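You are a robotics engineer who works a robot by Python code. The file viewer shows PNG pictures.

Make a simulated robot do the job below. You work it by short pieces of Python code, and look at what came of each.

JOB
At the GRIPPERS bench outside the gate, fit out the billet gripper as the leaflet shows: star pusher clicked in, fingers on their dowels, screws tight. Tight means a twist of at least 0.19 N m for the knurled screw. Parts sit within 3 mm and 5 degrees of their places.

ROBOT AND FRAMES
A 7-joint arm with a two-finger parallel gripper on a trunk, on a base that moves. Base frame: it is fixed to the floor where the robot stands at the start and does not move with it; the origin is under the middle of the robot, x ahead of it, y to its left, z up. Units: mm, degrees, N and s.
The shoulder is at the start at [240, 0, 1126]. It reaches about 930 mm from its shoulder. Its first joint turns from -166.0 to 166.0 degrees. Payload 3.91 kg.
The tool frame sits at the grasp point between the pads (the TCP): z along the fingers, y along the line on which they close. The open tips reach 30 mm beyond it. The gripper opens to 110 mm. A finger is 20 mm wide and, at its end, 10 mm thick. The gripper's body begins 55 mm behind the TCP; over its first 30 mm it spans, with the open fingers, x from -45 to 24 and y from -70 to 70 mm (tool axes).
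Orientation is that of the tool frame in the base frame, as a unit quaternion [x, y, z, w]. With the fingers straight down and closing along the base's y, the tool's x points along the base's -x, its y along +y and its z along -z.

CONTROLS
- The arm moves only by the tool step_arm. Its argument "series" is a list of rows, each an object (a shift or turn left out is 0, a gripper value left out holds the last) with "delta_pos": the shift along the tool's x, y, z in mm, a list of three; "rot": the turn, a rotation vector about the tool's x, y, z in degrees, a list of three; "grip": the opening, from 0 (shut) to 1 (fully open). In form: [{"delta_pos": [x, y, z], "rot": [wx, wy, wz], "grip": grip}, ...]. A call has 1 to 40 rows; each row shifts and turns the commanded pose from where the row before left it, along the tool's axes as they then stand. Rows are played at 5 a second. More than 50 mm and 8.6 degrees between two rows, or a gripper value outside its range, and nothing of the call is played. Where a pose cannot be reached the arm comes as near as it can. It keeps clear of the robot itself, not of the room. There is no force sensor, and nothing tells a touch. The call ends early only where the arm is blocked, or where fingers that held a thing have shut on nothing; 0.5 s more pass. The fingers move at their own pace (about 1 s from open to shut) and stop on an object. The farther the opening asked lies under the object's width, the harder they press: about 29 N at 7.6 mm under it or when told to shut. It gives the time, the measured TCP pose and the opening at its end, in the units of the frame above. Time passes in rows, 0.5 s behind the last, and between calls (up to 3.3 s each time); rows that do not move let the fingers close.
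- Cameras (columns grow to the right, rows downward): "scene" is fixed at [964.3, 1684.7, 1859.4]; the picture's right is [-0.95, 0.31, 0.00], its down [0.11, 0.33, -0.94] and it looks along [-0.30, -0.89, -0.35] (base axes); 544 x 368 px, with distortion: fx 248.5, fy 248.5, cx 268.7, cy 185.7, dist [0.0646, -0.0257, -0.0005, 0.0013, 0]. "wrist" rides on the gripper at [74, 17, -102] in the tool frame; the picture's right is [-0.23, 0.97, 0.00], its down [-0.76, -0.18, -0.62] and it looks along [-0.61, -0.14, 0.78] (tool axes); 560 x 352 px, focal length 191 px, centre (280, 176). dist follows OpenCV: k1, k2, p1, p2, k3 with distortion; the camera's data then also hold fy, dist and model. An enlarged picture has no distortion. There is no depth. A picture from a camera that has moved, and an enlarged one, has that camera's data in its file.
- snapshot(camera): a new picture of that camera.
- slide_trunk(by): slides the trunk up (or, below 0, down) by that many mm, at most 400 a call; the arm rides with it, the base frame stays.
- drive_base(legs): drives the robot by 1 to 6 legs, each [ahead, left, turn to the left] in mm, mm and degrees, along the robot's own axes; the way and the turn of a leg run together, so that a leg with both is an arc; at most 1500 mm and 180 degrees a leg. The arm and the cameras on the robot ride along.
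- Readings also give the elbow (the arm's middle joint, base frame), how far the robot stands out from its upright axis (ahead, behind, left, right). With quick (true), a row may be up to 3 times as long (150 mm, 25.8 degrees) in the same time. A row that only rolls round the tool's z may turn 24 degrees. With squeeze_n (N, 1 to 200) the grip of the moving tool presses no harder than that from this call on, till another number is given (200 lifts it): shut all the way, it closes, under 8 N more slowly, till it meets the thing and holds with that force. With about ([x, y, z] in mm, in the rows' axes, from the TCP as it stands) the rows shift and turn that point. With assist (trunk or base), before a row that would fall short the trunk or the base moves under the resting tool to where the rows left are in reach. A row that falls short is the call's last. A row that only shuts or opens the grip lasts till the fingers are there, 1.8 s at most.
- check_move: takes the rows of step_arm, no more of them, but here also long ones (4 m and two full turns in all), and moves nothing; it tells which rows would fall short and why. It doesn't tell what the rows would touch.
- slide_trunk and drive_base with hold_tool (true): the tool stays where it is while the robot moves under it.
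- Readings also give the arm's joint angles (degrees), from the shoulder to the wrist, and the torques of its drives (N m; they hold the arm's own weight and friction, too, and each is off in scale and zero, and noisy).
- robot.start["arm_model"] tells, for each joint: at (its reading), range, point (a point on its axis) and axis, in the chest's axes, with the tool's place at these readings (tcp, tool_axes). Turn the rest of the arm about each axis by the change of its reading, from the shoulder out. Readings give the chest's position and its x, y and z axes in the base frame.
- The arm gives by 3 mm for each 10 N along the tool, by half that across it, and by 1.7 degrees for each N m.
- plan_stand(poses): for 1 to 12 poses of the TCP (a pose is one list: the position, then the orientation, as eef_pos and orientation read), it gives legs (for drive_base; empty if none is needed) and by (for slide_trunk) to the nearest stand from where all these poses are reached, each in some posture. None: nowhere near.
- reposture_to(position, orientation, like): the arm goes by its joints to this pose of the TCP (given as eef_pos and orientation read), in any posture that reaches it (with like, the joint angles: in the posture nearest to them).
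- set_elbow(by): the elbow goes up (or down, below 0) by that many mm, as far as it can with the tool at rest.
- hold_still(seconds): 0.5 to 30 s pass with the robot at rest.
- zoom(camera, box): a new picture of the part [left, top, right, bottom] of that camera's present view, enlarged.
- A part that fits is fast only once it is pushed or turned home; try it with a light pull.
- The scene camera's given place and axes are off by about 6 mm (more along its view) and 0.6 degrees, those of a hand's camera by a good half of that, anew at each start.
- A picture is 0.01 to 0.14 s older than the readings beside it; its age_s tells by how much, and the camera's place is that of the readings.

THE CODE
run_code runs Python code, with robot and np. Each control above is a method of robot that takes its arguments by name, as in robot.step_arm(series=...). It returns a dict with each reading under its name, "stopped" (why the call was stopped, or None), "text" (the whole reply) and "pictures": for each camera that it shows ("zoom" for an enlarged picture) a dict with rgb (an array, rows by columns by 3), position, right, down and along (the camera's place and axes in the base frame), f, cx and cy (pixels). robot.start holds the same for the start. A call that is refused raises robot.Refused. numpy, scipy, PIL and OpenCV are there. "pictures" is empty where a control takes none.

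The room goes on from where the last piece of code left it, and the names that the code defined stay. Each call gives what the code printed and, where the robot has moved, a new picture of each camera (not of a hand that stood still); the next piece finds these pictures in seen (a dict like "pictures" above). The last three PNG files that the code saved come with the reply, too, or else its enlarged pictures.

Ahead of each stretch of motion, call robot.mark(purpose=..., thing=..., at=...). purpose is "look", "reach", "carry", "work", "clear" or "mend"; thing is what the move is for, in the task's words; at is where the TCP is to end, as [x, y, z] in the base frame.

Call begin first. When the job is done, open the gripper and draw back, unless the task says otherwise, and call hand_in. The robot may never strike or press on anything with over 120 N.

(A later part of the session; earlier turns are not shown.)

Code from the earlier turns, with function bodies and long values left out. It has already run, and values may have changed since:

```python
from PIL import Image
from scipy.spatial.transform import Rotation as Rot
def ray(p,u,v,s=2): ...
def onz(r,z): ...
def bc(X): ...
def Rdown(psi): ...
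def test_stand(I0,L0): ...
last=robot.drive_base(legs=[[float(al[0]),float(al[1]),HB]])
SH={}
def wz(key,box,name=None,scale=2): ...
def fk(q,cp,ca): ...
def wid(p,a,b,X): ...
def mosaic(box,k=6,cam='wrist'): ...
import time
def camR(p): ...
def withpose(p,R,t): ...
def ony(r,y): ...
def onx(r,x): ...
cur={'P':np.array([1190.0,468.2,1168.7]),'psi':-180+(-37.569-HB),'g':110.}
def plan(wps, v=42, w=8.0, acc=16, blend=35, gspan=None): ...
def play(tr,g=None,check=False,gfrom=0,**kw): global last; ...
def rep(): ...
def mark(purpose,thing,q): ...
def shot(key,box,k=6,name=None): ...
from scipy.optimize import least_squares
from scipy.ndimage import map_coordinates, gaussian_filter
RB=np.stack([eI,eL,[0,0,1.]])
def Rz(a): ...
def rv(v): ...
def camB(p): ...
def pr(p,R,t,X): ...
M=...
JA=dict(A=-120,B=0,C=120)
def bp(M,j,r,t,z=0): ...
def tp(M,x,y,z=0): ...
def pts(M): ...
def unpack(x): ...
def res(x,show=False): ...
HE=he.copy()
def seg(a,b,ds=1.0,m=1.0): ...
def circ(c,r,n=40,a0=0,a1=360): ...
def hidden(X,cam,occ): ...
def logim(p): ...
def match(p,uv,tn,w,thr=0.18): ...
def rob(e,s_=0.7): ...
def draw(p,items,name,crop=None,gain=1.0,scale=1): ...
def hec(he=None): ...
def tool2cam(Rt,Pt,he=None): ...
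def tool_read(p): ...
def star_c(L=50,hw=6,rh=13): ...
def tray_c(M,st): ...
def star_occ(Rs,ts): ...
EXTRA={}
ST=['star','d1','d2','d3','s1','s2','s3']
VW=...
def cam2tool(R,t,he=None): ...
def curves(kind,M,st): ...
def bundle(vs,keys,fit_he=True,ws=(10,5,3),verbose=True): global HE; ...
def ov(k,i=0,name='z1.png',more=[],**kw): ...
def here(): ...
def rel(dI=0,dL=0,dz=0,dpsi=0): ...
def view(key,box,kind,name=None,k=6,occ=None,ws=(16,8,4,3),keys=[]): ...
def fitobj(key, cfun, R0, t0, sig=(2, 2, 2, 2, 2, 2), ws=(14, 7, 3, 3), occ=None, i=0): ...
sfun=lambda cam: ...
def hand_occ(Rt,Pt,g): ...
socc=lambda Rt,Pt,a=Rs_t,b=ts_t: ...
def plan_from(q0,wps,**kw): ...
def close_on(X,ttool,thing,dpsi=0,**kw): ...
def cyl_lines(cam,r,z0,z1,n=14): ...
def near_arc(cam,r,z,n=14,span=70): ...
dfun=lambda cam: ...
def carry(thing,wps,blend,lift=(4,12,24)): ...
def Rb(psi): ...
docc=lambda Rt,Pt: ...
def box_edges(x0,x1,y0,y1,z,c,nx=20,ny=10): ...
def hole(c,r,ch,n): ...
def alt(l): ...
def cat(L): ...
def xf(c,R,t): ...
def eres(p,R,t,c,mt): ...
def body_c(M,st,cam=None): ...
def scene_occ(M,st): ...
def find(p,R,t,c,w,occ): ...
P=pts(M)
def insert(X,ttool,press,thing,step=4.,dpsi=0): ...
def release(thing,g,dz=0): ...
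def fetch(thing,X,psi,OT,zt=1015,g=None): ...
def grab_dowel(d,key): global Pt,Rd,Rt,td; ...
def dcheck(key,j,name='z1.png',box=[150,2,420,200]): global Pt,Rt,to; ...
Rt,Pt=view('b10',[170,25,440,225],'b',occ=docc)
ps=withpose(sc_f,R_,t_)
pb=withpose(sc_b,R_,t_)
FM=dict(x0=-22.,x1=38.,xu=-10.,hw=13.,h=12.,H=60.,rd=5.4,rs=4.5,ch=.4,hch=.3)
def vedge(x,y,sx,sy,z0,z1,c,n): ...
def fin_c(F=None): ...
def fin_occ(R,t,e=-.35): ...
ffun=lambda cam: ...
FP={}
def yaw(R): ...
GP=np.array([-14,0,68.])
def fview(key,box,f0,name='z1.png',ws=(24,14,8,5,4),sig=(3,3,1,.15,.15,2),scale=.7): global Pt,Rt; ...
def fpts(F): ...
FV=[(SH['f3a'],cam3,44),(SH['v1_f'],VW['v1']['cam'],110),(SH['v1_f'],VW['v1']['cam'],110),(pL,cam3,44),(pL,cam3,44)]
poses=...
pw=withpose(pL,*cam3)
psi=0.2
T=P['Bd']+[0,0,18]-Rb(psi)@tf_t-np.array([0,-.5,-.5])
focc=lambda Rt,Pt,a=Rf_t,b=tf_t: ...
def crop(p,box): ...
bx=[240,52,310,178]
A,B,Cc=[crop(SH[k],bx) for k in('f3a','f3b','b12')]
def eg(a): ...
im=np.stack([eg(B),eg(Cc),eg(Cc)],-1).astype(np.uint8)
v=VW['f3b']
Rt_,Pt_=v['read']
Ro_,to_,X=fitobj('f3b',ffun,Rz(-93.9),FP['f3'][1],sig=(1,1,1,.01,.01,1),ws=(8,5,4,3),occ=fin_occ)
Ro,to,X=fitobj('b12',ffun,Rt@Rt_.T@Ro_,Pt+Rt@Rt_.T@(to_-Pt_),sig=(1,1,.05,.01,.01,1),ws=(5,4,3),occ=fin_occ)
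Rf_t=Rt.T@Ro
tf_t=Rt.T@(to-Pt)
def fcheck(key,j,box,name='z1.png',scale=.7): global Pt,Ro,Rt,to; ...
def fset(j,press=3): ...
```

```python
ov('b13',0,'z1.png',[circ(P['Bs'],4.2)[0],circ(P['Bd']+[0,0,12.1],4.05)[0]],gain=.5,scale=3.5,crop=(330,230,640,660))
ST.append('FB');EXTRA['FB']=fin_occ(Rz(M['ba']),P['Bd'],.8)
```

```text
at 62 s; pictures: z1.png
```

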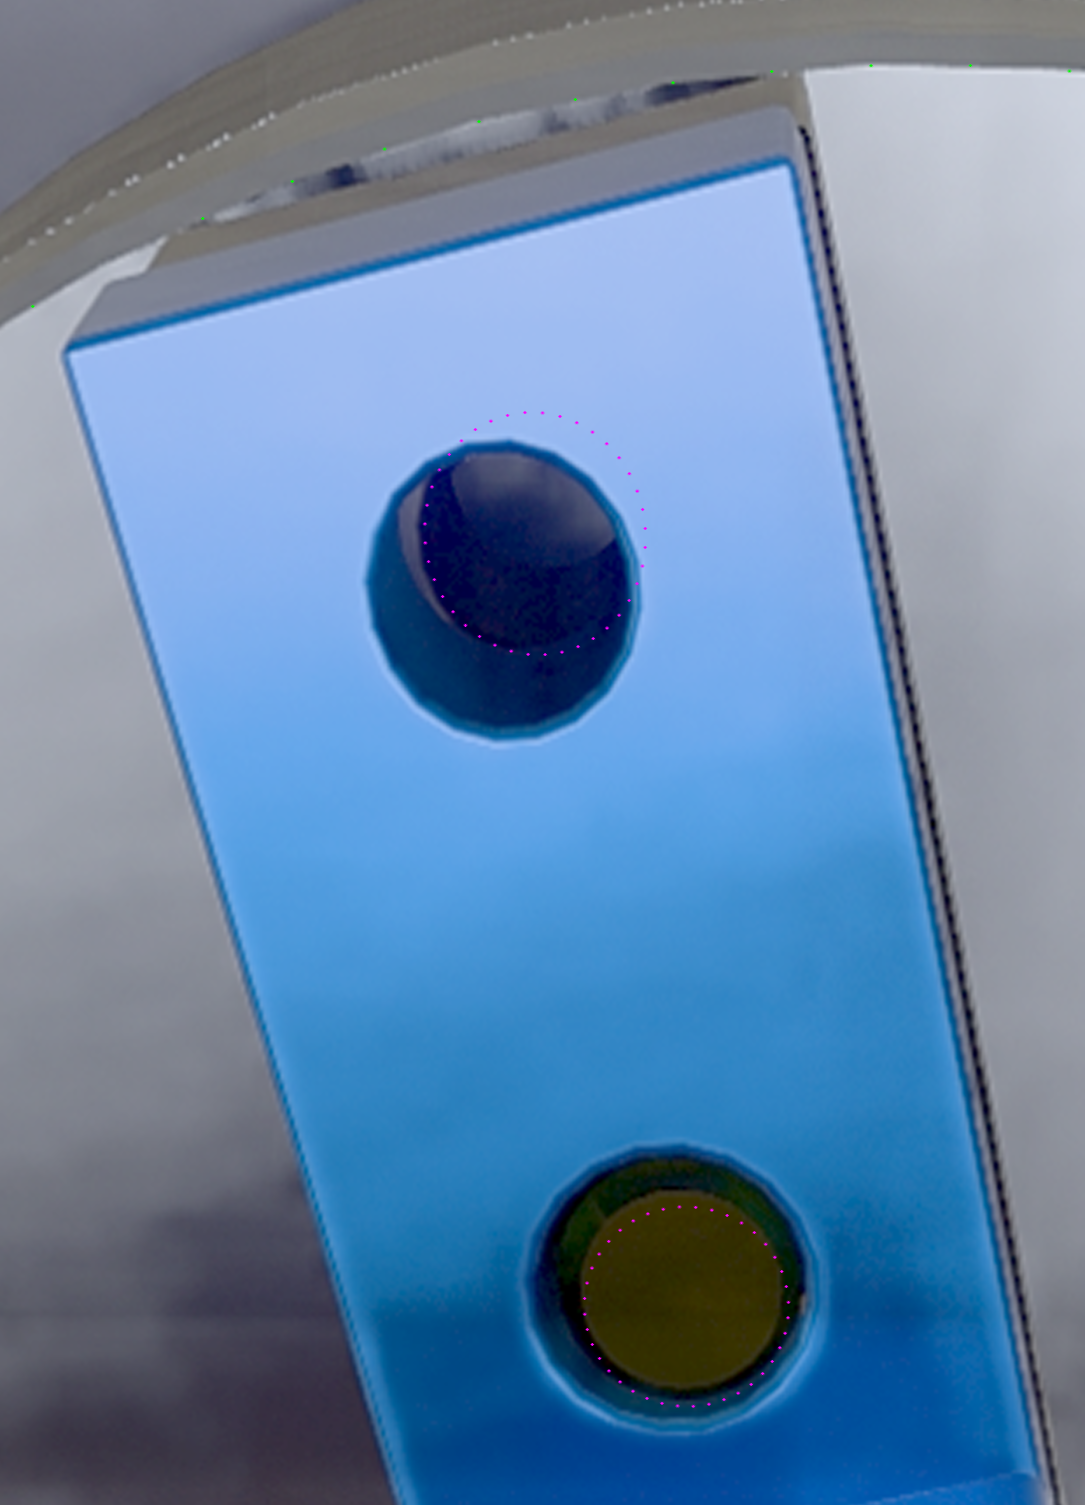

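```python
q=rel(-0.7,-0.45,3.2);mark('clear','finger',q)
play(np.array([q,q,q]),g=[None,None,40])
Ro,to=FP['f2'];to=to.copy();to[2]=847.3;FP['f2']=(Rz(yaw(Ro)),to);D=to+Ro@GP;psi=yaw(Ro)+180
q=(*(D+[0,0,1.5]),psi);h=here()
tr=plan([(h[0],h[1],1050,h[3]),(195,320,1040,100),(D[0],D[1],980,psi),q],blend=[18,70,30])
play(tr,check=True);print(tr[::3])
```

```text
stopped: None t 62.9 | cmd [  34.7    -1.47 1000.63] 0.58 | meas-cmd [ 1.12 -1.57 -1.93] fk-cmd [ 0.88 -0.02 -1.8 ] rot [0.   0.   0.24] [-0.08 -0.01  0.1 ]
   grip 40.2 q [-37.4, 107.4, 84.2, 130.4, 73.0, 83.0, -93.0] tau [1.72, 11.0, -8.55, -2.84, -0.23, 0.13, 0.22] elbow [  15.16  357.39 1236.  ] chest [696.6, 489.1, 1125.9]
24 every row is in reach
[[  34.7    -1.47 1010.17    0.58]
 [  58.13   45.52 1048.54   15.11]
 [  96.59  122.64 1046.14   38.96]
 [ 135.04  199.76 1043.74   62.81]
 [ 173.5   276.89 1041.34   86.67]
 [ 229.28  329.98 1028.47  110.52]
 [ 306.93  352.75 1002.37  134.37]
 [ 373.46  372.22  951.78  154.8 ]]
at 63 s; pictures: scene, wrist
```

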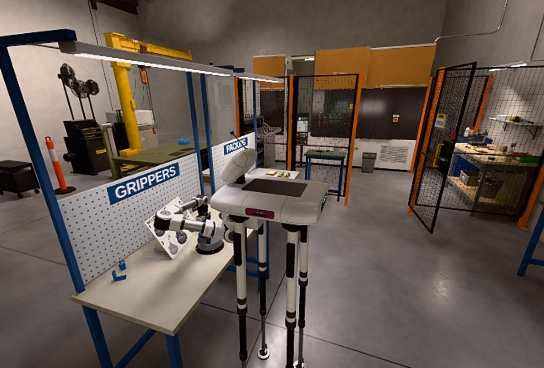

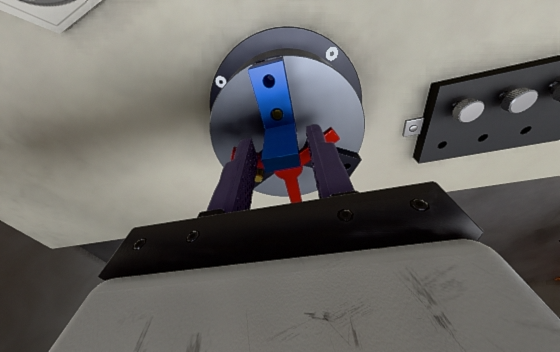

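```python
fcheck('b14','B',[190,15,385,225],scale=.5)
ov('b14',0,'z1.png',[circ(P['Bs'],4.2)[0],circ(P['Bd']+[0,0,12.1],4.05)[0]],gain=.5,scale=2,crop=(330,230,640,660))
```

```text
b14 b 169 med 0.20 inl 0.92 tool [ 36.57  -2.73 998.87] vs read [ 1.22 -0.84  0.4 ] [-0.05  0.    0.04]
  tool-cmd [ 1.87 -1.26 -1.76] tilt(world) [-0.11  0.03 -0.12]
  obj n 288 med 0.40 inl 0.99 dx [ 0.01 -0.    0.08  0.   -0.01  0.01] sd [0.01 0.01 0.02 0.01 0.01 0.03]
finger vs jaw [0.78 0.35 0.6 ] [ 0.08 -0.03 -0.16] screw hole [0.78 0.39 0.61]
at 63 s; pictures: z1.png
```

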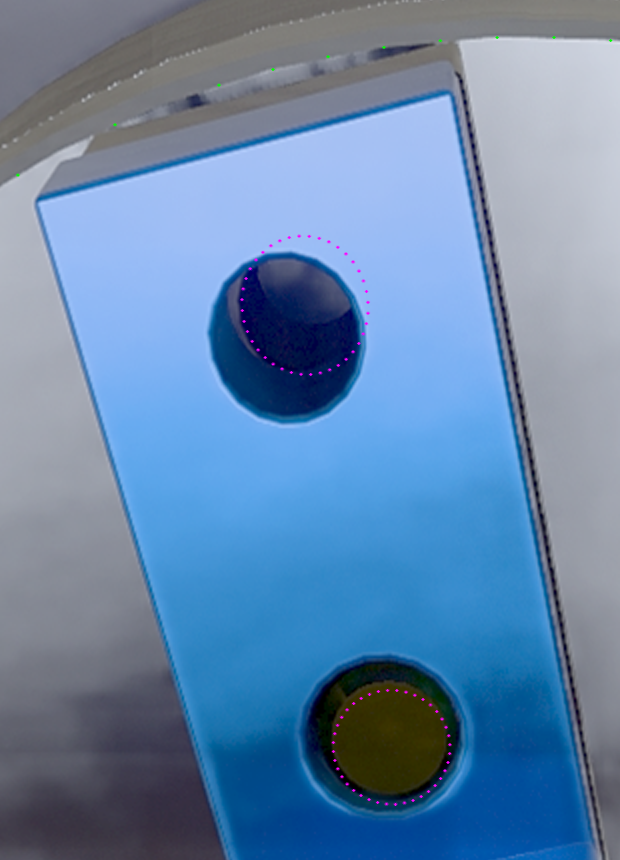

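```python
mark('reach','finger',tr[-1]);play(tr)
FP['f2']=fview('f2a',[215,85,345,215],FP['f2'],ws=(24,14,8,5,4),sig=(3,3,1,.01,.01,1),scale=1.3)
```

```text
stopped: None t 68.1 | cmd [373.49 372.23 916.8 ] 154.81 | meas-cmd [ 1.03  0.18 -0.6 ] fk-cmd [ 1.52 -0.74 -1.66] rot [ 0.12  0.2  -0.01] [ 0.16  0.2  -0.  ]
   grip 40.2 q [-41.3, 96.1, 103.9, 51.5, 76.4, 83.3, -163.1] tau [1.75, 21.69, -7.78, -2.26, -0.25, -0.03, 0.23] elbow [  16.33  386.82 1155.3 ] chest [696.6, 489.1, 1125.6]
  obj n 236 med 0.50 inl 0.84 dx [ 1.2  -0.76  1.28  0.    0.01 -0.51] sd [0.04 0.03 0.08 0.01 0.01 0.04]
finger [387.45 365.68 848.58] -25.70204139976607 grasp point in tool [-0.27 -0.11 -1.04] dyaw -0.5128513650005573
at 68 s; pictures: scene, wrist, z1.png
```

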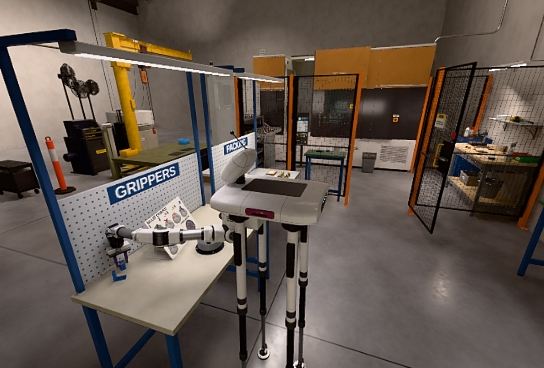

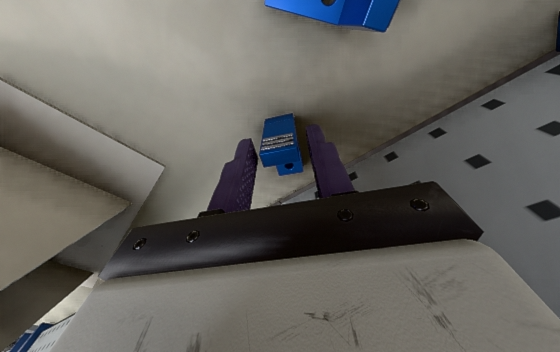

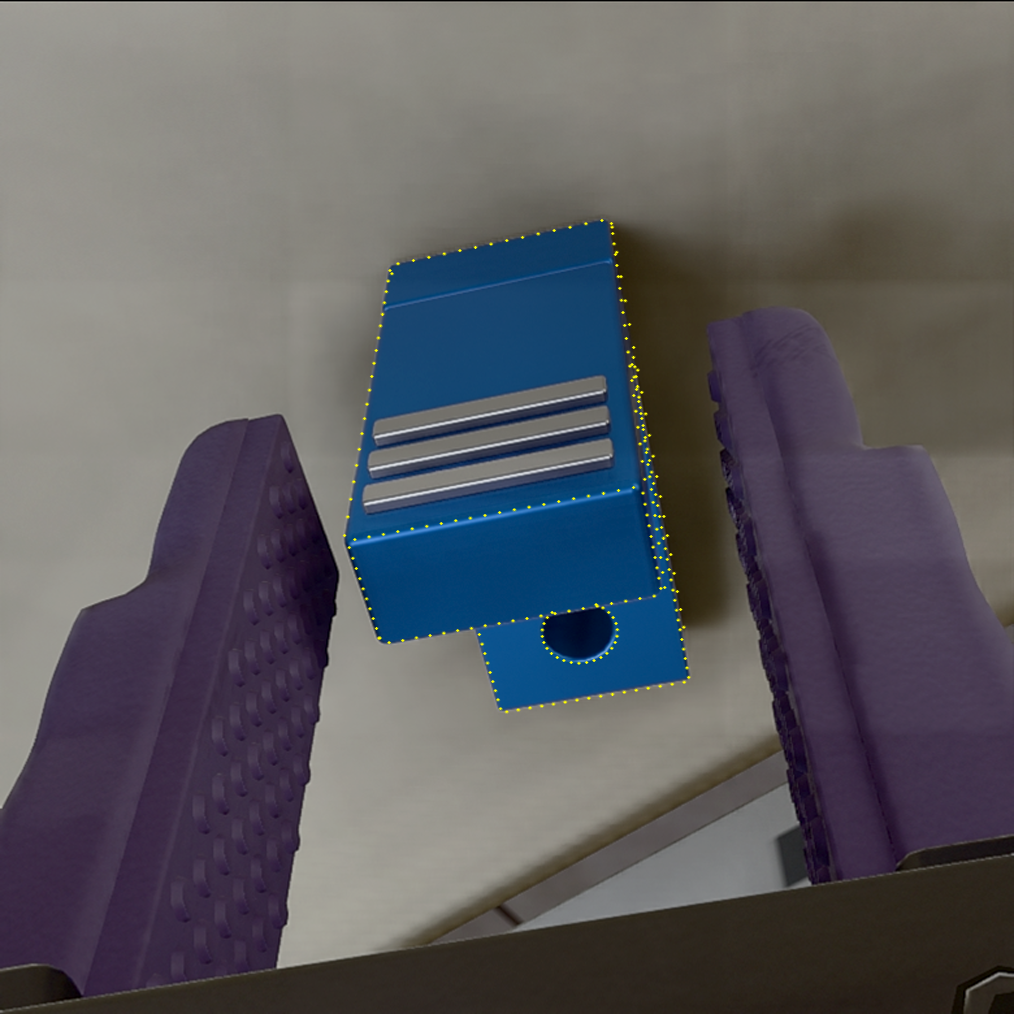

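```python
mark('reach','finger',here());play(np.array([here()]),g=0)
Ro,to=fview('f2b',[215,85,345,215],FP['f2'],ws=(12,8,5,3),sig=(1,1,1,.01,.01,1))
FM.update(zb=.4,cu=.5)
def fin_c(F=None):
    F=F or FM;hw=F['hw'];c=F['ch'];cu=F['cu'];zb=F['zb']
    e=box_edges(F['xu'],F['x1'],-hw,hw,F['h'],c,30,16);cs=[e[0],e[1],e[3]]
    cs+=box_edges(F['x0'],F['xu'],-hw,hw,F['H'],cu,10,20)
    cs+=[hole((0,0,F['h']),F['rd'],F['hch'],30),hole((26,0,F['h']),F['rs'],F['hch'],30)]
    for sy in(1,-1):
        cs+=[vedge(F['xu'],sy*hw,1,sy,F['h'],F['H'],cu,20),vedge(F['x0'],sy*hw,-1,sy,0,F['H'],cu,20),seg((F['x0'],sy*hw,zb),(F['x1'],sy*hw,zb),20)]
    cs+=[seg((F['x1'],-hw,zb),(F['x1'],hw,zb),14),seg((F['x0'],-hw,zb),(F['x0'],hw,zb),14),seg((F['xu'],-hw,F['h']+zb),(F['xu'],hw,F['h']+zb),14)]
    return cat(cs)
FV2=FV+[(SH[k],VW[k]['cam'],VW[k]['g']) for k in('f2a','f2b','f3b')]
poses2=poses+[FP['f2'],(Ro,to),(Ro_,to_)]
def refit(FV,poses,fk_,ws=(7,5,4,3)):
  nk=len(fk_)
  for w in ws:
    mts=[find(p,*cam,xf(fin_c(),*po),w,fin_occ(*po)+hand_occ(*cam2tool(*cam),g)) for (p,cam,g),po in zip(FV,poses)]
    def r_(x,show=False):
        F=dict(FM);F.update({k:FM[k]+x[i] for i,k in enumerate(fk_)});c=fin_c(F);r=[]
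        for i,((p,cam,g),po) in enumerate(zip(FV,poses)):
            d=x[nk+6*i:nk+6+6*i];R=rv(d[3:])@po[0];r+=[d[:3]/1,np.degrees(R[:2,2])/.1]
            e=eres(p,*cam,xf(c,R,po[1]+d[:3]),mts[i]);r.append(rob(e,max(.7,w/5))*.6)
            if show: print(len(e),round(np.median(np.abs(e)),2),round(np.mean(np.abs(e)<1.5),2),end=' | ')
        return np.concatenate(r)
    s=least_squares(r_,np.zeros(nk+6*len(FV)),max_nfev=30)
    if w==ws[-1]: r_(s.x,True)
    FM.update({k:FM[k]+s.x[i] for i,k in enumerate(fk_)})
    poses=[(rv(s.x[nk+3+6*i:nk+6+6*i])@po[0],po[1]+s.x[nk+6*i:nk+3+6*i]) for i,po in enumerate(poses)]
  print('\n',{k:round(float(v),2) for k,v in FM.items()})
  for (p,cam,g),po in zip(FV,poses): a,b=cam2tool(*cam);print(po[1],Rot.from_matrix(po[0]).as_euler('zyx',degrees=True),a.T@(po[1]-b))
  return poses
FM.update(x0=-22,x1=37,hw=13,h=12,H=60,xu=-10)
poses2=[(R_,t_-[0,0,.6]) for R_,t_ in poses2]
poses2=refit(FV2,poses2,['zb','cu','ch','hch','rd','rs'])
poses3=refit(FV2,poses2,['zb','cu','ch','hch','rd','rs','xu','H','x0','x1','hw'])
```

```text
stopped: None t 68.9 | cmd [373.49 372.23 916.8 ] 154.81 | meas-cmd [ 1.02 -1.1  -0.7 ] fk-cmd [ 1.73 -0.55 -0.58] rot [ 0.12  0.2  -0.01] [ 0.06  0.16 -0.  ]
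   grip 25.0 q [-41.3, 96.2, 103.9, 51.5, 76.4, 83.3, -163.1] tau [1.9, 20.96, -7.89, -2.56, -0.12, 0.06, 0.22] elbow [  16.33  386.82 1155.3 ] chest [696.5, 489.1, 1125.6]
  obj n 129 med 0.45 inl 0.99 dx [ 0.02 -0.36 -0.63  0.    0.01  0.44] sd [0.06 0.05 0.12 0.01 0.01 0.04]
finger [387.48 365.32 847.95] -25.257515959400507 grasp point in tool [-0.04 -0.31 -0.22] dyaw -0.09380044442426083
304 0.2 0.99 | 288 0.14 0.97 | 227 0.26 1.0 | 205 0.27 0.9 | 187 0.21 0.96 | 228 0.4 0.95 | 128 0.24 0.98 | 235 0.18 0.92 | 
 {'x0': -22.0, 'x1': 37.0, 'xu': -10.0, 'hw': 13.0, 'h': 12.0, 'H': 60.0, 'rd': 5.37, 'rs': 4.53, 'ch': 0.29, 'hch': 0.29, 'zb': 0.91, 'cu': 0.47}
[191.11 386.99 846.38] [-93.69  -0.03   0.03] [12.51  0.93 67.78]
[191.43 384.83 846.47] [-93.64  -0.03  -0.03] [-163.15  -77.84  322.  ]
[326.14 446.63 844.92] [-139.75   -0.01    0.  ] [-298.14  -16.67  323.67]
[386.96 366.59 847.22] [-25.34  -0.17   0.01] [  19.47 -195.86   67.07]
[324.04 448.37 847.19] [-139.8     0.04    0.04] [ -57.82 -127.49   67.14]
[387.56 365.54 847.45] [-25.75   0.06  -0.11] [-14.66  -0.16  68.04]
[387.46 365.24 847.12] [-25.19  -0.03  -0.05] [-14.22  -0.3   68.58]
[191.4  386.62 846.97] [-94.15  -0.06   0.03] [12.83 -0.28 68.24]
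304 0.14 0.99 | 289 0.13 0.97 | 227 0.25 0.99 | 205 0.29 0.94 | 187 0.19 0.96 | 231 0.43 0.96 | 128 0.24 0.98 | 235 0.1 0.95 | 
 {'x0': -21.87, 'x1': 36.96, 'xu': -10.15, 'hw': 12.94, 'h': 12.0, 'H': 59.76, 'rd': 5.37, 'rs': 4.51, 'ch': 0.28, 'hch': 0.3, 'zb': 0.81, 'cu': 0.36}
[191.09 386.9  846.72] [-93.72  -0.07   0.02] [12.6   0.95 67.43]
[191.09 385.04 847.08] [-93.68  -0.02  -0.06] [-162.82  -77.63  321.4 ]
[326.12 446.62 844.92] [-139.74   -0.02   -0.  ] [-298.13  -16.69  323.67]
[386.3  366.51 847.71] [-25.28  -0.09   0.12] [  19.6  -195.2    66.58]
[323.63 448.09 847.74] [-139.75    0.01    0.06] [ -57.51 -127.11   66.59]
[387.35 365.69 847.87] [-25.72   0.12  -0.03] [-14.4   -0.11  67.62]
[387.24 365.41 847.57] [-25.25   0.06  -0.  ] [-13.95  -0.24  68.13]
[191.36 386.53 847.31] [-94.14  -0.08   0.03] [12.92 -0.25 67.9 ]
at 69 s; pictures: scene, wrist, z1.png
```

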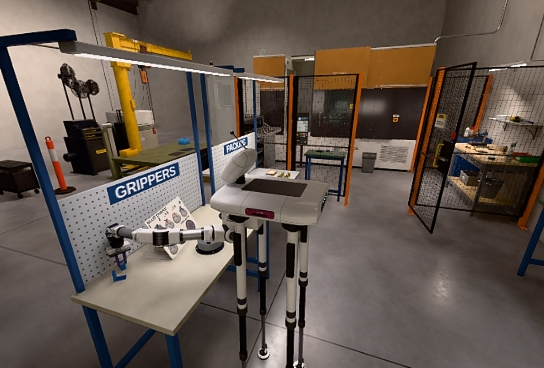

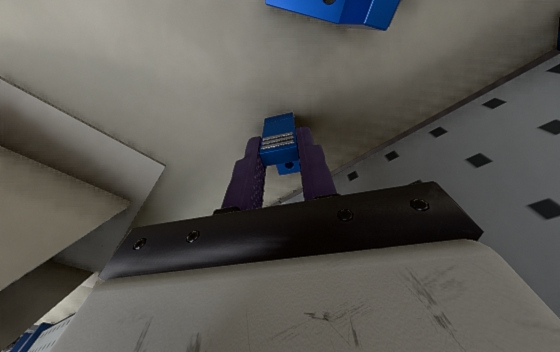

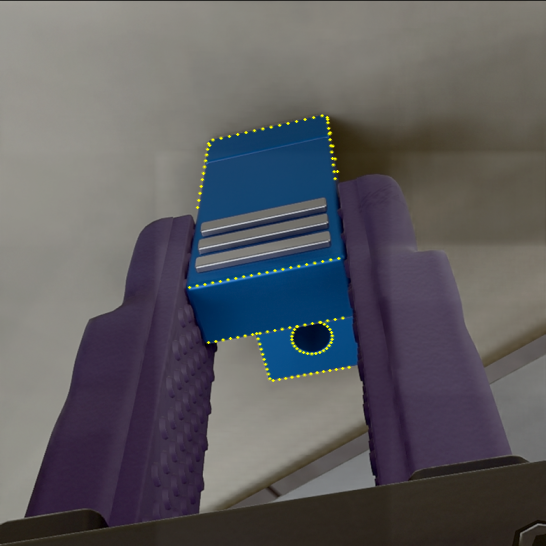

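```python
Rt,Pt=VW['f2b']['read'];Rf_t=Rt.T@Rz(-25.22);tf_t=np.array([-14.1,-.27,68.35])
focc=lambda Rt,Pt,a=Rf_t,b=tf_t: fin_occ(Rt@a,Pt+Rt@b,.8)
psi=60.3
T=P['Ad']+[0,0,18]-Rb(psi)@tf_t-np.array([0.5,-1,-1])
carry('finger',[rel(dz=80),(170,335,1050,112),(T[0],T[1],1085,psi),(*T,psi)],[40,70,30])
fcheck('b15','A',[170,2,440,205])
```

```text
stopped: None t 73.9 | cmd [  -7.45  -26.36 1018.26] 60.3 | meas-cmd [-0.09 -0.92 -1.36] fk-cmd [-0.89 -2.56 -0.08] rot [-0.07 -0.25  0.14] [-0.11 -0.26  0.16]
   grip 25.0 q [-33.1, 111.1, 81.2, 133.3, 68.7, 81.5, -160.1] tau [2.05, 9.76, -8.29, -3.84, -0.05, -0.01, 0.23] elbow [  27.03  332.54 1263.3 ] chest [694.4, 489.4, 1127.4]
b15 b 68 med 0.36 inl 0.69 tool [  -7.44  -28.81 1017.86] vs read [ 0.42 -0.84  0.03] [-0.04 -0.05  0.02]
  tool-cmd [ 0.01 -2.46 -0.4 ] tilt(world) [-0.34  0.   -0.12]
  obj n 128 med 0.19 inl 0.96 dx [-0.03 -0.05  0.01  0.01 -0.    0.04] sd [0.02 0.02 0.03 0.01 0.01 0.04]
finger vs jaw [ 1.92  0.46 18.68] [-0.03 -0.44  0.26] screw hole [ 1.92  0.45 18.88]
at 74 s; pictures: scene, wrist, z1.png
```

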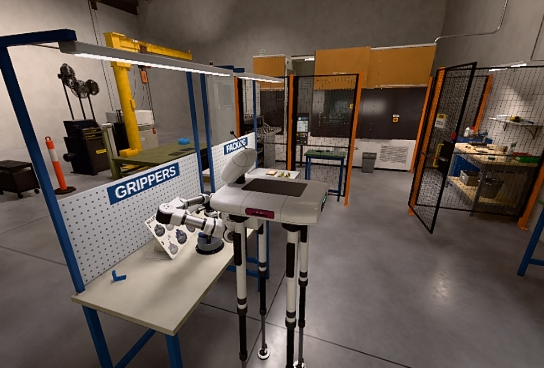

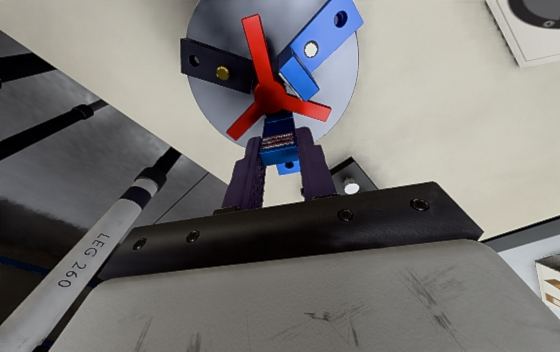

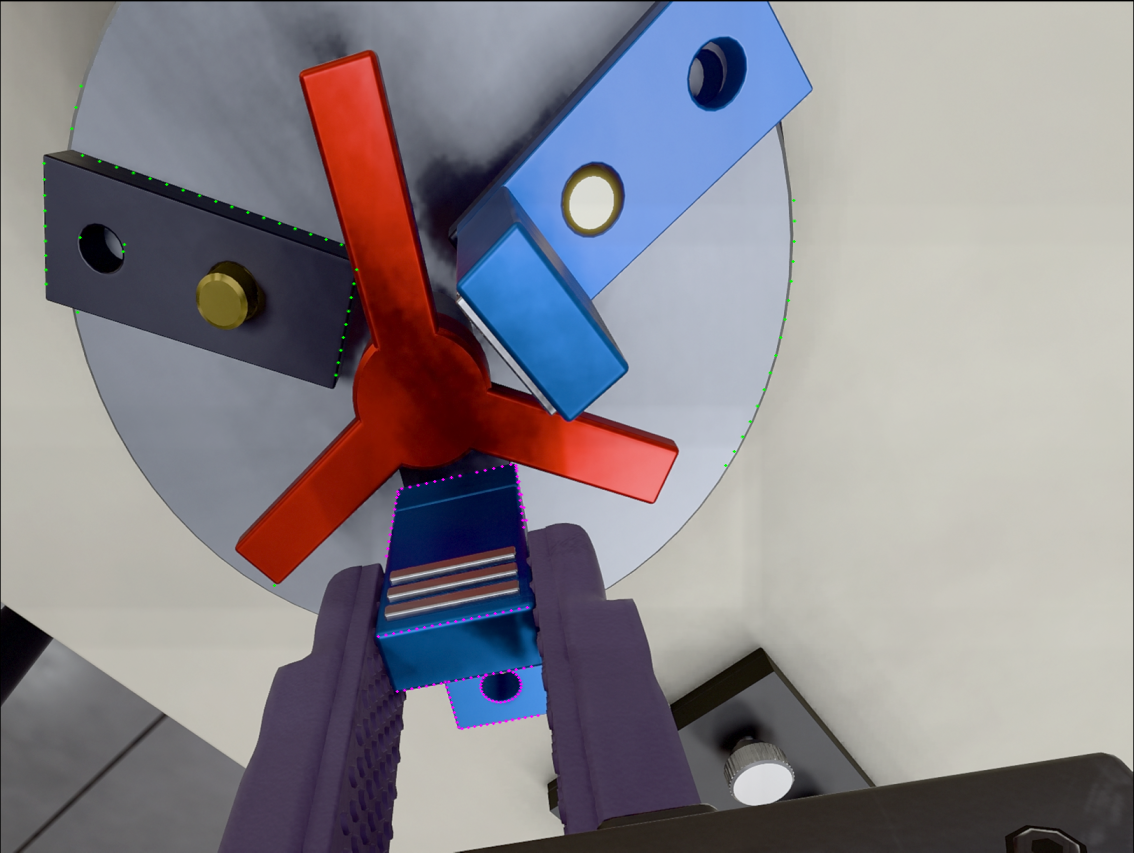

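```python
M.update(cx=0.,cy=0.,cz=46.,ca=60.1,sch=.5)
def star2(c=.5):
    cs=[]
    for a in(0,120,240):
        e=box_edges(13,50,-6,6,0,c,18,8);cs+=[xf(k,Rz(a),0) for k in(e[0],e[1],e[3])]
    return cat(cs)
_bc=body_c
def body_c(M,st,cam=None):
    cs=[_bc(M,st)]
    if '*' in st: cs.append(xf(star2(M['sch']),Rz(M['ba']+M['ca']),bp(M,0,M['cx'],M['cy'],M['cz']-14)))
    return cat(cs)
def coarse(key,rng=3.2):
    v=VW[key];R,t=v['cam'];occ=scene_occ(M,v['st'])+hand_occ(*cam2tool(R,t),v['g'])+(v['occ'](*cam2tool(R,t)) if 'occ' in v else [])
    g=np.arange(-rng,rng+.01,.4);G=np.array(np.meshgrid(g,g,np.arange(-2.4,2.5,.8))).reshape(3,-1).T;sc=np.zeros(len(G))
    for p,kind in v['ims']:
        c=curves(kind,M,v['st']);X=c[0];uv=pr(p,R,t,X);H,W=p['rgb'].shape[:2]
        ok=~hidden(X,t,occ)&(uv[:,0]>30)&(uv[:,0]<W-30)&(uv[:,1]>30)&(uv[:,1]<H-30)&(((X-t)@R)[:,2]>10);X=X[ok]
        if not len(X): continue
        tn=pr(p,R,t,X+.1*c[1][ok])-uv[ok];n=np.stack([-tn[:,1],tn[:,0]],1);n/=np.linalg.norm(n,axis=1)[:,None]
        im=gaussian_filter(logim(p),(1.3,1.3,0));gy,gx=np.gradient(im,axis=0),np.gradient(im,axis=1)
        for i,d in enumerate(G):
            u=np.clip(pr(p,R,t+d,X).astype(int),0,[W-1,H-1])
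            e=np.sqrt(((gx[u[:,1],u[:,0]]*n[:,:1]+gy[u[:,1],u[:,0]]*n[:,1:])**2).mean(1));sc[i]+=np.minimum(e,.5).sum()
    v['cam']=(R,t+G[sc.argmax()])
def view(key,box,kind,name=None,k=6,occ=None,ws=None,keys=[]):
    p=shot(key,box,k);v=dict(ims=[(p,kd) for kd in kind],st=list(ST),g=last['grip_width'],read=tool_read(p));v['cam']=tool2cam(*v['read'])
    if occ: v['occ']=occ
    VW[key]=v;coarse(key);bundle([key],keys,False,(7,5,4))
    Rt,Pt=cam2tool(*v['cam'])
    print('  tool-cmd',Pt-bc(cur['P']),'tilt(world)',Rot.from_matrix(Rt@(RB@Rdown(cur['psi'])).T).as_rotvec(degrees=True))
    if name: ov(key,0,name,gain=.7)
    return Rt,Pt
VW['b15']['cam']=tool2cam(*VW['b15']['read']);VW['b15']['ims'].append((SH['b15'],'t'));VW['b12']['ims'].append((SH['b12'],'t'))
coarse('b15');bundle(['b15'],[],False,(7,5,4))
HE_old=HE.copy();Rc_,tc_=hec();Rf_c=Rc_.T@Rf_t;tf_c=Rc_.T@(tf_t-tc_)
vs=['b1','t2','b2','t4','b5','t6','b8','t8','b10','b12','b14','b15']
t0=time.time();bundle(vs,['bx','by','bz','ba','tx','ty','tz','ta','cx','cy','cz','ca','sch','jh','Rb','bolt_r','bolt_z'],True,(5,4));print(time.time()-t0)
print(HE,HE_old,{k:round(float(M[k]),2) for k in['bx','by','bz','ba','tx','ty','tz','ta','cx','cy','cz','ca','sch','jh','Rb','bolt_r','bolt_z']})
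ov('b15',0,'z1.png',gain=.7,scale=.6)
```

```text
b15 b 256 med 0.49 inl 0.84 tool [  -5.29  -27.98 1017.05] vs read [ 2.57 -0.   -0.78] [0.03 0.06 0.05]
b15 t 35 med 0.08 inl 1.00 tool [  -5.29  -27.98 1017.05] vs read [ 2.57 -0.   -0.78] [0.03 0.06 0.05]
b1 b 479 med 0.25 inl 0.98 tool [ -25.23   -0.46 1057.46] vs read [-0.04  0.81 -0.32] [0.01 0.06 0.06]
b1 t 546 med 0.23 inl 0.98 tool [ -25.23   -0.46 1057.46] vs read [-0.04  0.81 -0.32] [0.01 0.06 0.06]
t2 t 414 med 0.26 inl 0.92 tool [ -61.78 -352.13  955.19] vs read [-0.47  0.25  0.04] [-0.03 -0.03 -0.04]
b2 b 338 med 0.21 inl 0.96 tool [  16.16   13.61 1001.22] vs read [0.1  0.16 0.33] [-0.05 -0.01  0.  ]
b2 t 292 med 0.09 inl 0.99 tool [  16.16   13.61 1001.22] vs read [0.1  0.16 0.33] [-0.05 -0.01  0.  ]
t4 t 107 med 0.07 inl 0.99 tool [ -69.93 -208.14  900.17] vs read [-0.3   0.65  0.18] [0.01 0.07 0.04]
b5 b 281 med 0.29 inl 0.93 tool [-14.12  34.11 984.41] vs read [-0.53  0.   -0.39] [ 0.03  0.03 -0.02]
t6 t 145 med 0.10 inl 0.99 tool [ -71.15 -258.02  900.12] vs read [-0.23 -0.61  0.17] [-0.03 -0.05 -0.01]
b8 b 301 med 0.30 inl 0.95 tool [ 47.26  -1.83 982.52] vs read [-0.42  0.1  -0.18] [0.04 0.01 0.05]
t8 t 133 med 0.06 inl 0.98 tool [ -70.19 -308.93  898.42] vs read [ 0.34 -0.43  0.43] [ 0.02  0.02 -0.04]
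b10 b 246 med 0.39 inl 0.92 tool [-14.68 -39.77 983.98] vs read [-0.54 -0.9  -0.67] [ 0.01  0.01 -0.02]
b12 b 272 med 0.33 inl 0.95 tool [  35.28   -4.39 1015.64] vs read [ 0.29 -0.24  0.3 ] [-0.03 -0.02  0.01]
b12 t 54 med 0.09 inl 1.00 tool [  35.28   -4.39 1015.64] vs read [ 0.29 -0.24  0.3 ] [-0.03 -0.02  0.01]
b14 b 220 med 0.25 inl 0.94 tool [ 35.55  -2.12 999.03] vs read [ 0.2  -0.22  0.56] [-0.    0.02  0.01]
b15 b 265 med 0.51 inl 0.90 tool [  -6.27  -27.55 1017.39] vs read [ 1.59  0.42 -0.44] [0.04 0.01 0.07]
b15 t 36 med 0.14 inl 1.00 tool [  -6.27  -27.55 1017.39] vs read [ 1.59  0.42 -0.44] [0.04 0.01 0.07]
22.41080331802368
[-2.79 -0.91  2.07  0.23 -0.33 -0.24] [-3.27 -0.85  2.5   0.24 -0.29 -0.17] {'bx': 5.99, 'by': -2.41, 'bz': 931.5, 'ba': 0.26, 'tx': -42.7, 'ty': -292.67, 'tz': 865.67, 'ta': 0.26, 'cx': 0.0, 'cy': -0.02, 'cz': 46.06, 'ca': 60.16, 'sch': 0.61, 'jh': 13.69, 'Rb': 80.01, 'bolt_r': 89.04, 'bolt_z': 859.69}
at 74 s; pictures: z1.png
```

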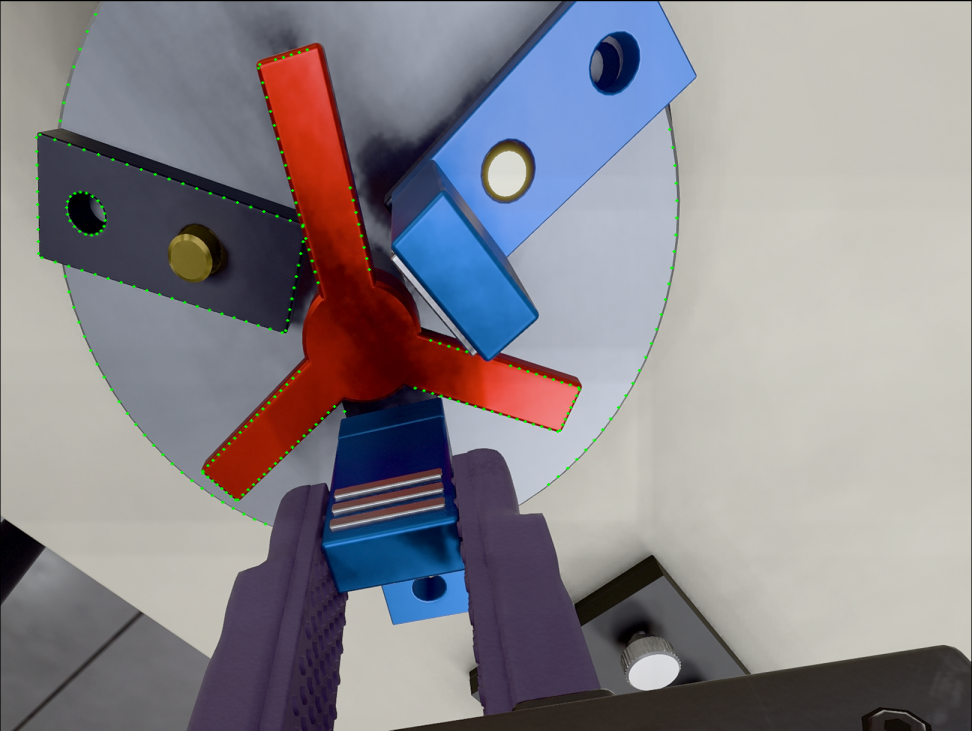

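```python
P=pts(M);Rc_,tc_=hec();Rf_t=Rc_@Rf_c;tf_t=Rc_@tf_c+tc_;print(tf_t)
EXTRA['*']=star_occ(Rz(60.4),P['c']+[0,0,45.7]);EXTRA['FB']=fin_occ(Rz(M['ba']),P['Bd'],.8)
Rt,Pt=cam2tool(*VW['b15']['cam']);Ro,to=Rt@Rf_t,Pt+Rt@tf_t
print(to-P['Ad'],yaw(Ro))
fset('A',press=1.5)
fcheck('b16','A',[170,2,400,205])
```

```text
[-13.76  -0.2   67.87]
[ 1.5  -0.82 18.08] -119.76177250405162
shift [ -1.51   0.82 -18.08]
stopped: None t 75.4 | cmd [ -8.95 -25.53 998.68] 60.33 | meas-cmd [ 0.28 -1.25  2.42] fk-cmd [-1.28 -1.78  1.3 ] rot [-0.2  -0.16  0.17] [-0.16 -0.11  0.12]
   grip 25.0 q [-32.7, 110.4, 84.0, 134.5, 71.3, 79.8, -161.1] tau [1.89, 9.97, -6.19, -2.65, -0.28, 0.04, 0.25] elbow [  24.77  329.9  1255.5 ] chest [694.2, 489.8, 1127.5]
b16 b 247 med 0.41 inl 0.91 tool [ -8.28 -26.33 999.85] vs read [ 1.15  0.31 -0.48] [ 0.01 -0.06  0.17]
  tool-cmd [ 0.68 -0.79  1.16] tilt(world) [-0.19 -0.15  0.01]
  obj n 103 med 0.16 inl 0.96 dx [-0.03 -0.08 -0.    0.   -0.    0.03] sd [0.02 0.02 0.03 0.01 0.01 0.04]
finger vs jaw [-0.2  -0.43  0.5 ] [ 0.12 -0.28  0.33] screw hole [-0.2  -0.37  0.63]
at 75 s; pictures: scene, wrist, z1.png
```

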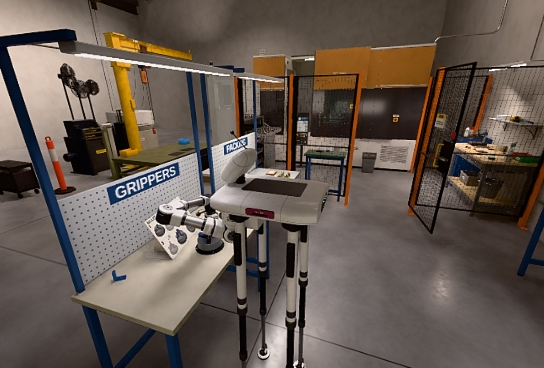

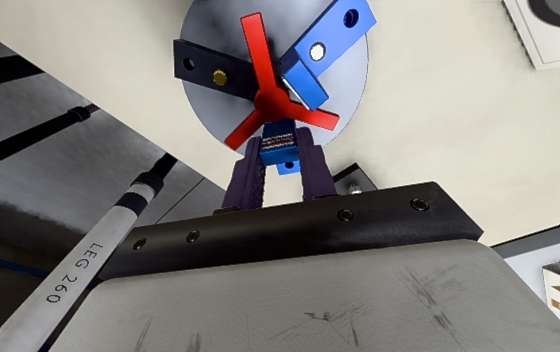

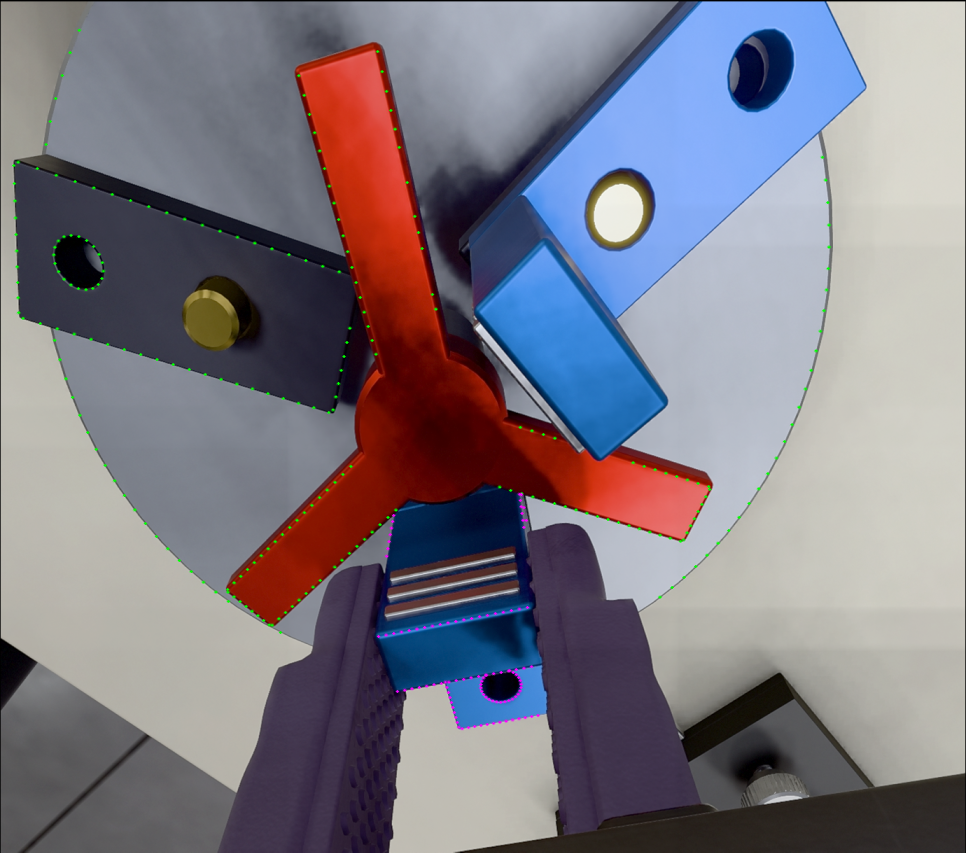

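```python
ST.append('FA');EXTRA['FA']=fin_occ(Rz(M['ba']-120),P['Ad'],.8)
o1,a1=ray(ps,0,340);_,a2=ray(ps,490,0);n=np.cross(a1,a2)
for uv in[(0,272),(560,650)]:
    o,d=ray(pw,*uv,1);print('pegboard edge',o+d*((o1-o)@n)/(d@n))
for uv in[(115,487),(131,491),(154,477)]: print('post',onz(ray(pb,*uv),847))
print(poses3[4][1],yaw(poses3[4][0]))
```

```text
pegboard edge [453.17 359.15 862.12]
pegboard edge [459.32 471.18 857.03]
post [457.16 593.   847.  ]
post [431.51 591.26 847.  ]
post [427.63 564.72 847.  ]
[323.63 448.09 847.74] -139.75209585590676
at 75 s; pictures: none, as the robot has not moved
```

```python
release('finger',38,1.8)
FP['f1']=(Rz(-139.75),np.array([324.5,447.8,847.8]));Ro,to=FP['f1'];D=to+Ro@GP;psi=yaw(Ro)+180
q=(*(D+[-1,0.3,1.]),psi);h=here()
tr=plan([(h[0],h[1],1055,h[3]),(180,320,1035,46),(D[0],D[1],975,psi),q],blend=[20,70,30])
play(tr,check=True);print(tr[:4],tr[-5:])
mark('reach','finger',q);play(tr,g=42,gfrom=4)
FP['f1']=fview('f1a',[215,85,345,215],FP['f1'],ws=(24,14,8,5,4),sig=(3,3,1,.01,.01,1),scale=1)
```

```text
stopped: None t 76.3 | cmd [  -8.95  -25.53 1000.48] 60.33 | meas-cmd [ 1.49 -1.82 -1.38] fk-cmd [-1.42 -1.67 -1.53] rot [-0.09 -0.13  0.17] [-0.11 -0.05  0.08]
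   grip 38.3 q [-32.7, 110.5, 84.1, 134.6, 71.3, 79.7, -161.2] tau [1.34, 10.21, -8.39, -2.95, -0.22, -0.01, 0.24] elbow [  25.33  330.33 1257.2 ] chest [694.4, 489.4, 1127.2]
20 every row is in reach
[[  -8.95  -25.53 1009.6    60.33]
 [  -8.95  -25.53 1033.93   60.33]
 [   3.69   -2.41 1053.66   59.37]
 [  22.81   32.56 1051.64   57.92]] [[290.09 417.08 992.44  41.92]
 [318.72 442.34 980.87  40.86]
 [334.56 456.8  950.24  40.26]
 [334.34 457.1  925.92  40.25]
 [334.19 457.15 916.8   40.25]]
stopped: None t 80.8 | cmd [334.19 457.15 916.8 ] 40.25 | meas-cmd [-0.65 -1.96 -0.3 ] fk-cmd [-1.26 -1.6  -0.78] rot [0.   0.   0.06] [0.01 0.06 0.12]
   grip 42.2 q [-52.1, 89.6, 90.3, 55.5, 90.2, 89.5, -43.2] tau [1.72, 20.89, -8.27, -0.75, -0.05, -0.05, 0.25] elbow [ -27.68  442.53 1124.6 ] chest [694.9, 489.1, 1126.7]
  obj n 218 med 0.43 inl 0.85 dx [-1.19 -0.68  0.97  0.01 -0.   -0.57] sd [0.05 0.03 0.08 0.01 0.01 0.04]
finger [323.31 447.12 848.77] -140.31670070763295 grasp point in tool [ 0.67  0.56 -0.8 ] dyaw -0.47684558412368006
at 81 s; pictures: scene, wrist, z1.png
```

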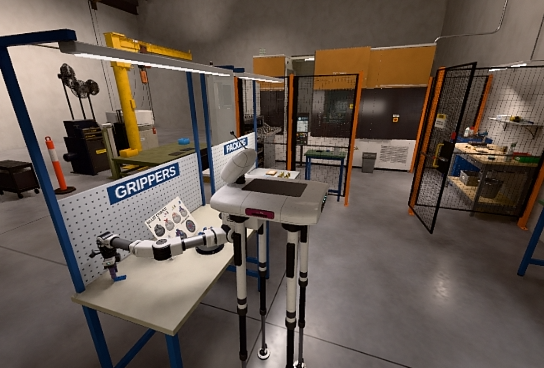

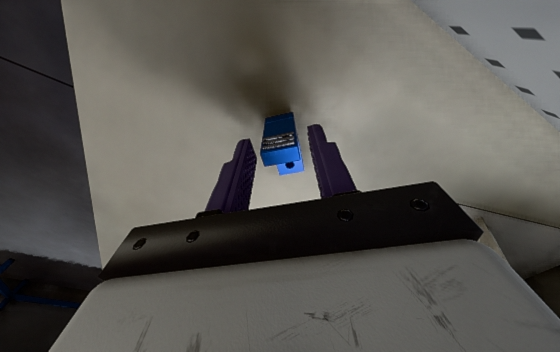

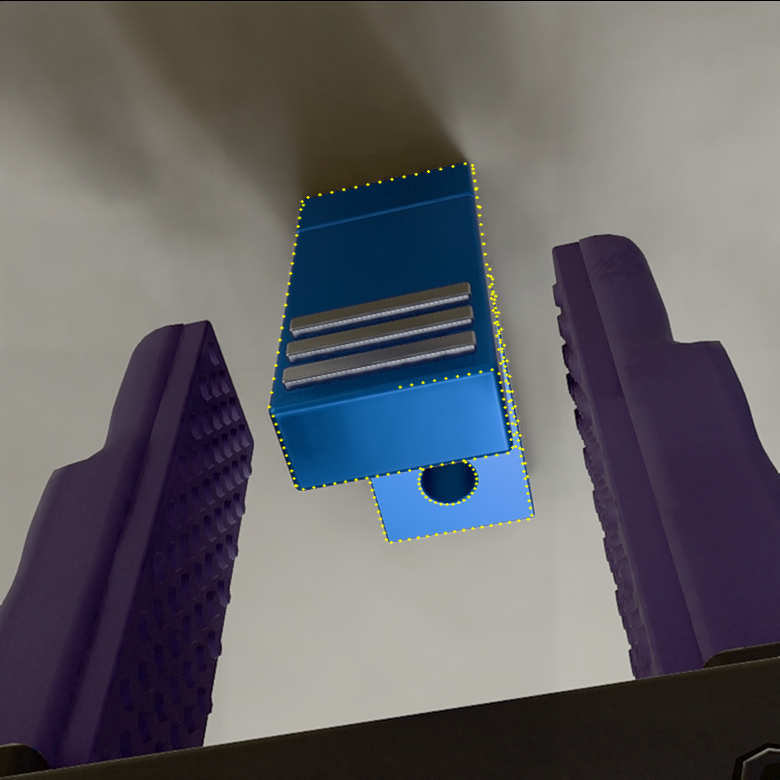

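```python
mark('reach','finger',here());play(np.array([here()]),g=0)
assert 23<last['grip_width']<27
Ro,to=fview('f1b',[215,85,345,215],(Rz(-139.9),FP['f1'][1]-[0,0,.5]),ws=(12,8,5,4,3),sig=(1,1,1,.01,.01,1))
Rf_t=Rt.T@Ro;tf_t=Rt.T@(to-Pt);print(tf_t)
focc=lambda Rt,Pt,a=Rf_t,b=tf_t: fin_occ(Rt@a,Pt+Rt@b,.8)
psi=-59.65
T=P['Cd']+[0,0,18]-Rb(psi)@tf_t-np.array([0.,-.5,-.7])
carry('finger',[rel(dz=70),(150,340,1045,-5),(T[0]-2,T[1]+6,1062,psi),(*T,psi)],[40,70,24])
fcheck('b17','C',[170,2,440,205])
```

```text
stopped: None t 81.9 | cmd [334.19 457.15 916.8 ] 40.25 | meas-cmd [-0.58 -1.89 -0.4 ] fk-cmd [-1.14 -1.63 -0.85] rot [0.   0.   0.06] [0.01 0.05 0.12]
   grip 25.1 q [-52.1, 89.6, 90.3, 55.5, 90.2, 89.5, -43.2] tau [1.57, 21.2, -8.51, -0.34, -0.13, 0.11, 0.21] elbow [ -27.68  442.53 1124.6 ] chest [695.0, 489.0, 1126.7]
  obj n 132 med 0.23 inl 0.96 dx [-0.11  0.06  0.68  0.   -0.    0.12] sd [0.05 0.03 0.09 0.01 0.01 0.04]
finger [323.2  447.18 848.95] -139.77811467317198 grasp point in tool [ 0.55  0.26 -1.07] dyaw 0.06282067873135588
[-13.47   0.3   66.93]
stopped: None t 86.5 | cmd [  -8.12   22.89 1017.13] -59.65 | meas-cmd [-0.61 -2.56 -0.33] fk-cmd [-1.63 -2.99  0.02] rot [-0.3   0.34 -0.01] [-0.36  0.14  0.  ]
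   grip 25.1 q [-41.2, 102.2, 76.1, 138.2, 71.4, 89.6, -38.5] tau [1.92, 10.41, -8.1, -3.2, -0.16, 0.0, 0.2] elbow [  10.51  383.55 1212.2 ] chest [695.0, 488.9, 1127.1]
b17 b 181 med 0.49 inl 0.87 tool [  -8.44   20.08 1016.07] vs read [ 0.95 -0.31 -0.84] [-0.08  0.04 -0.14]
  tool-cmd [-0.31 -2.81 -1.06] tilt(world) [-0.39  0.23 -0.15]
  obj n 139 med 0.41 inl 0.96 dx [ 0.06  0.09  0.   -0.01 -0.    0.11] sd [0.02 0.03 0.03 0.01 0.01 0.04]
finger vs jaw [-2.05  1.77 17.59] [0.11 0.22 0.41] screw hole [-2.05  1.82 17.49]
at 86 s; pictures: scene, wrist, z1.png
```

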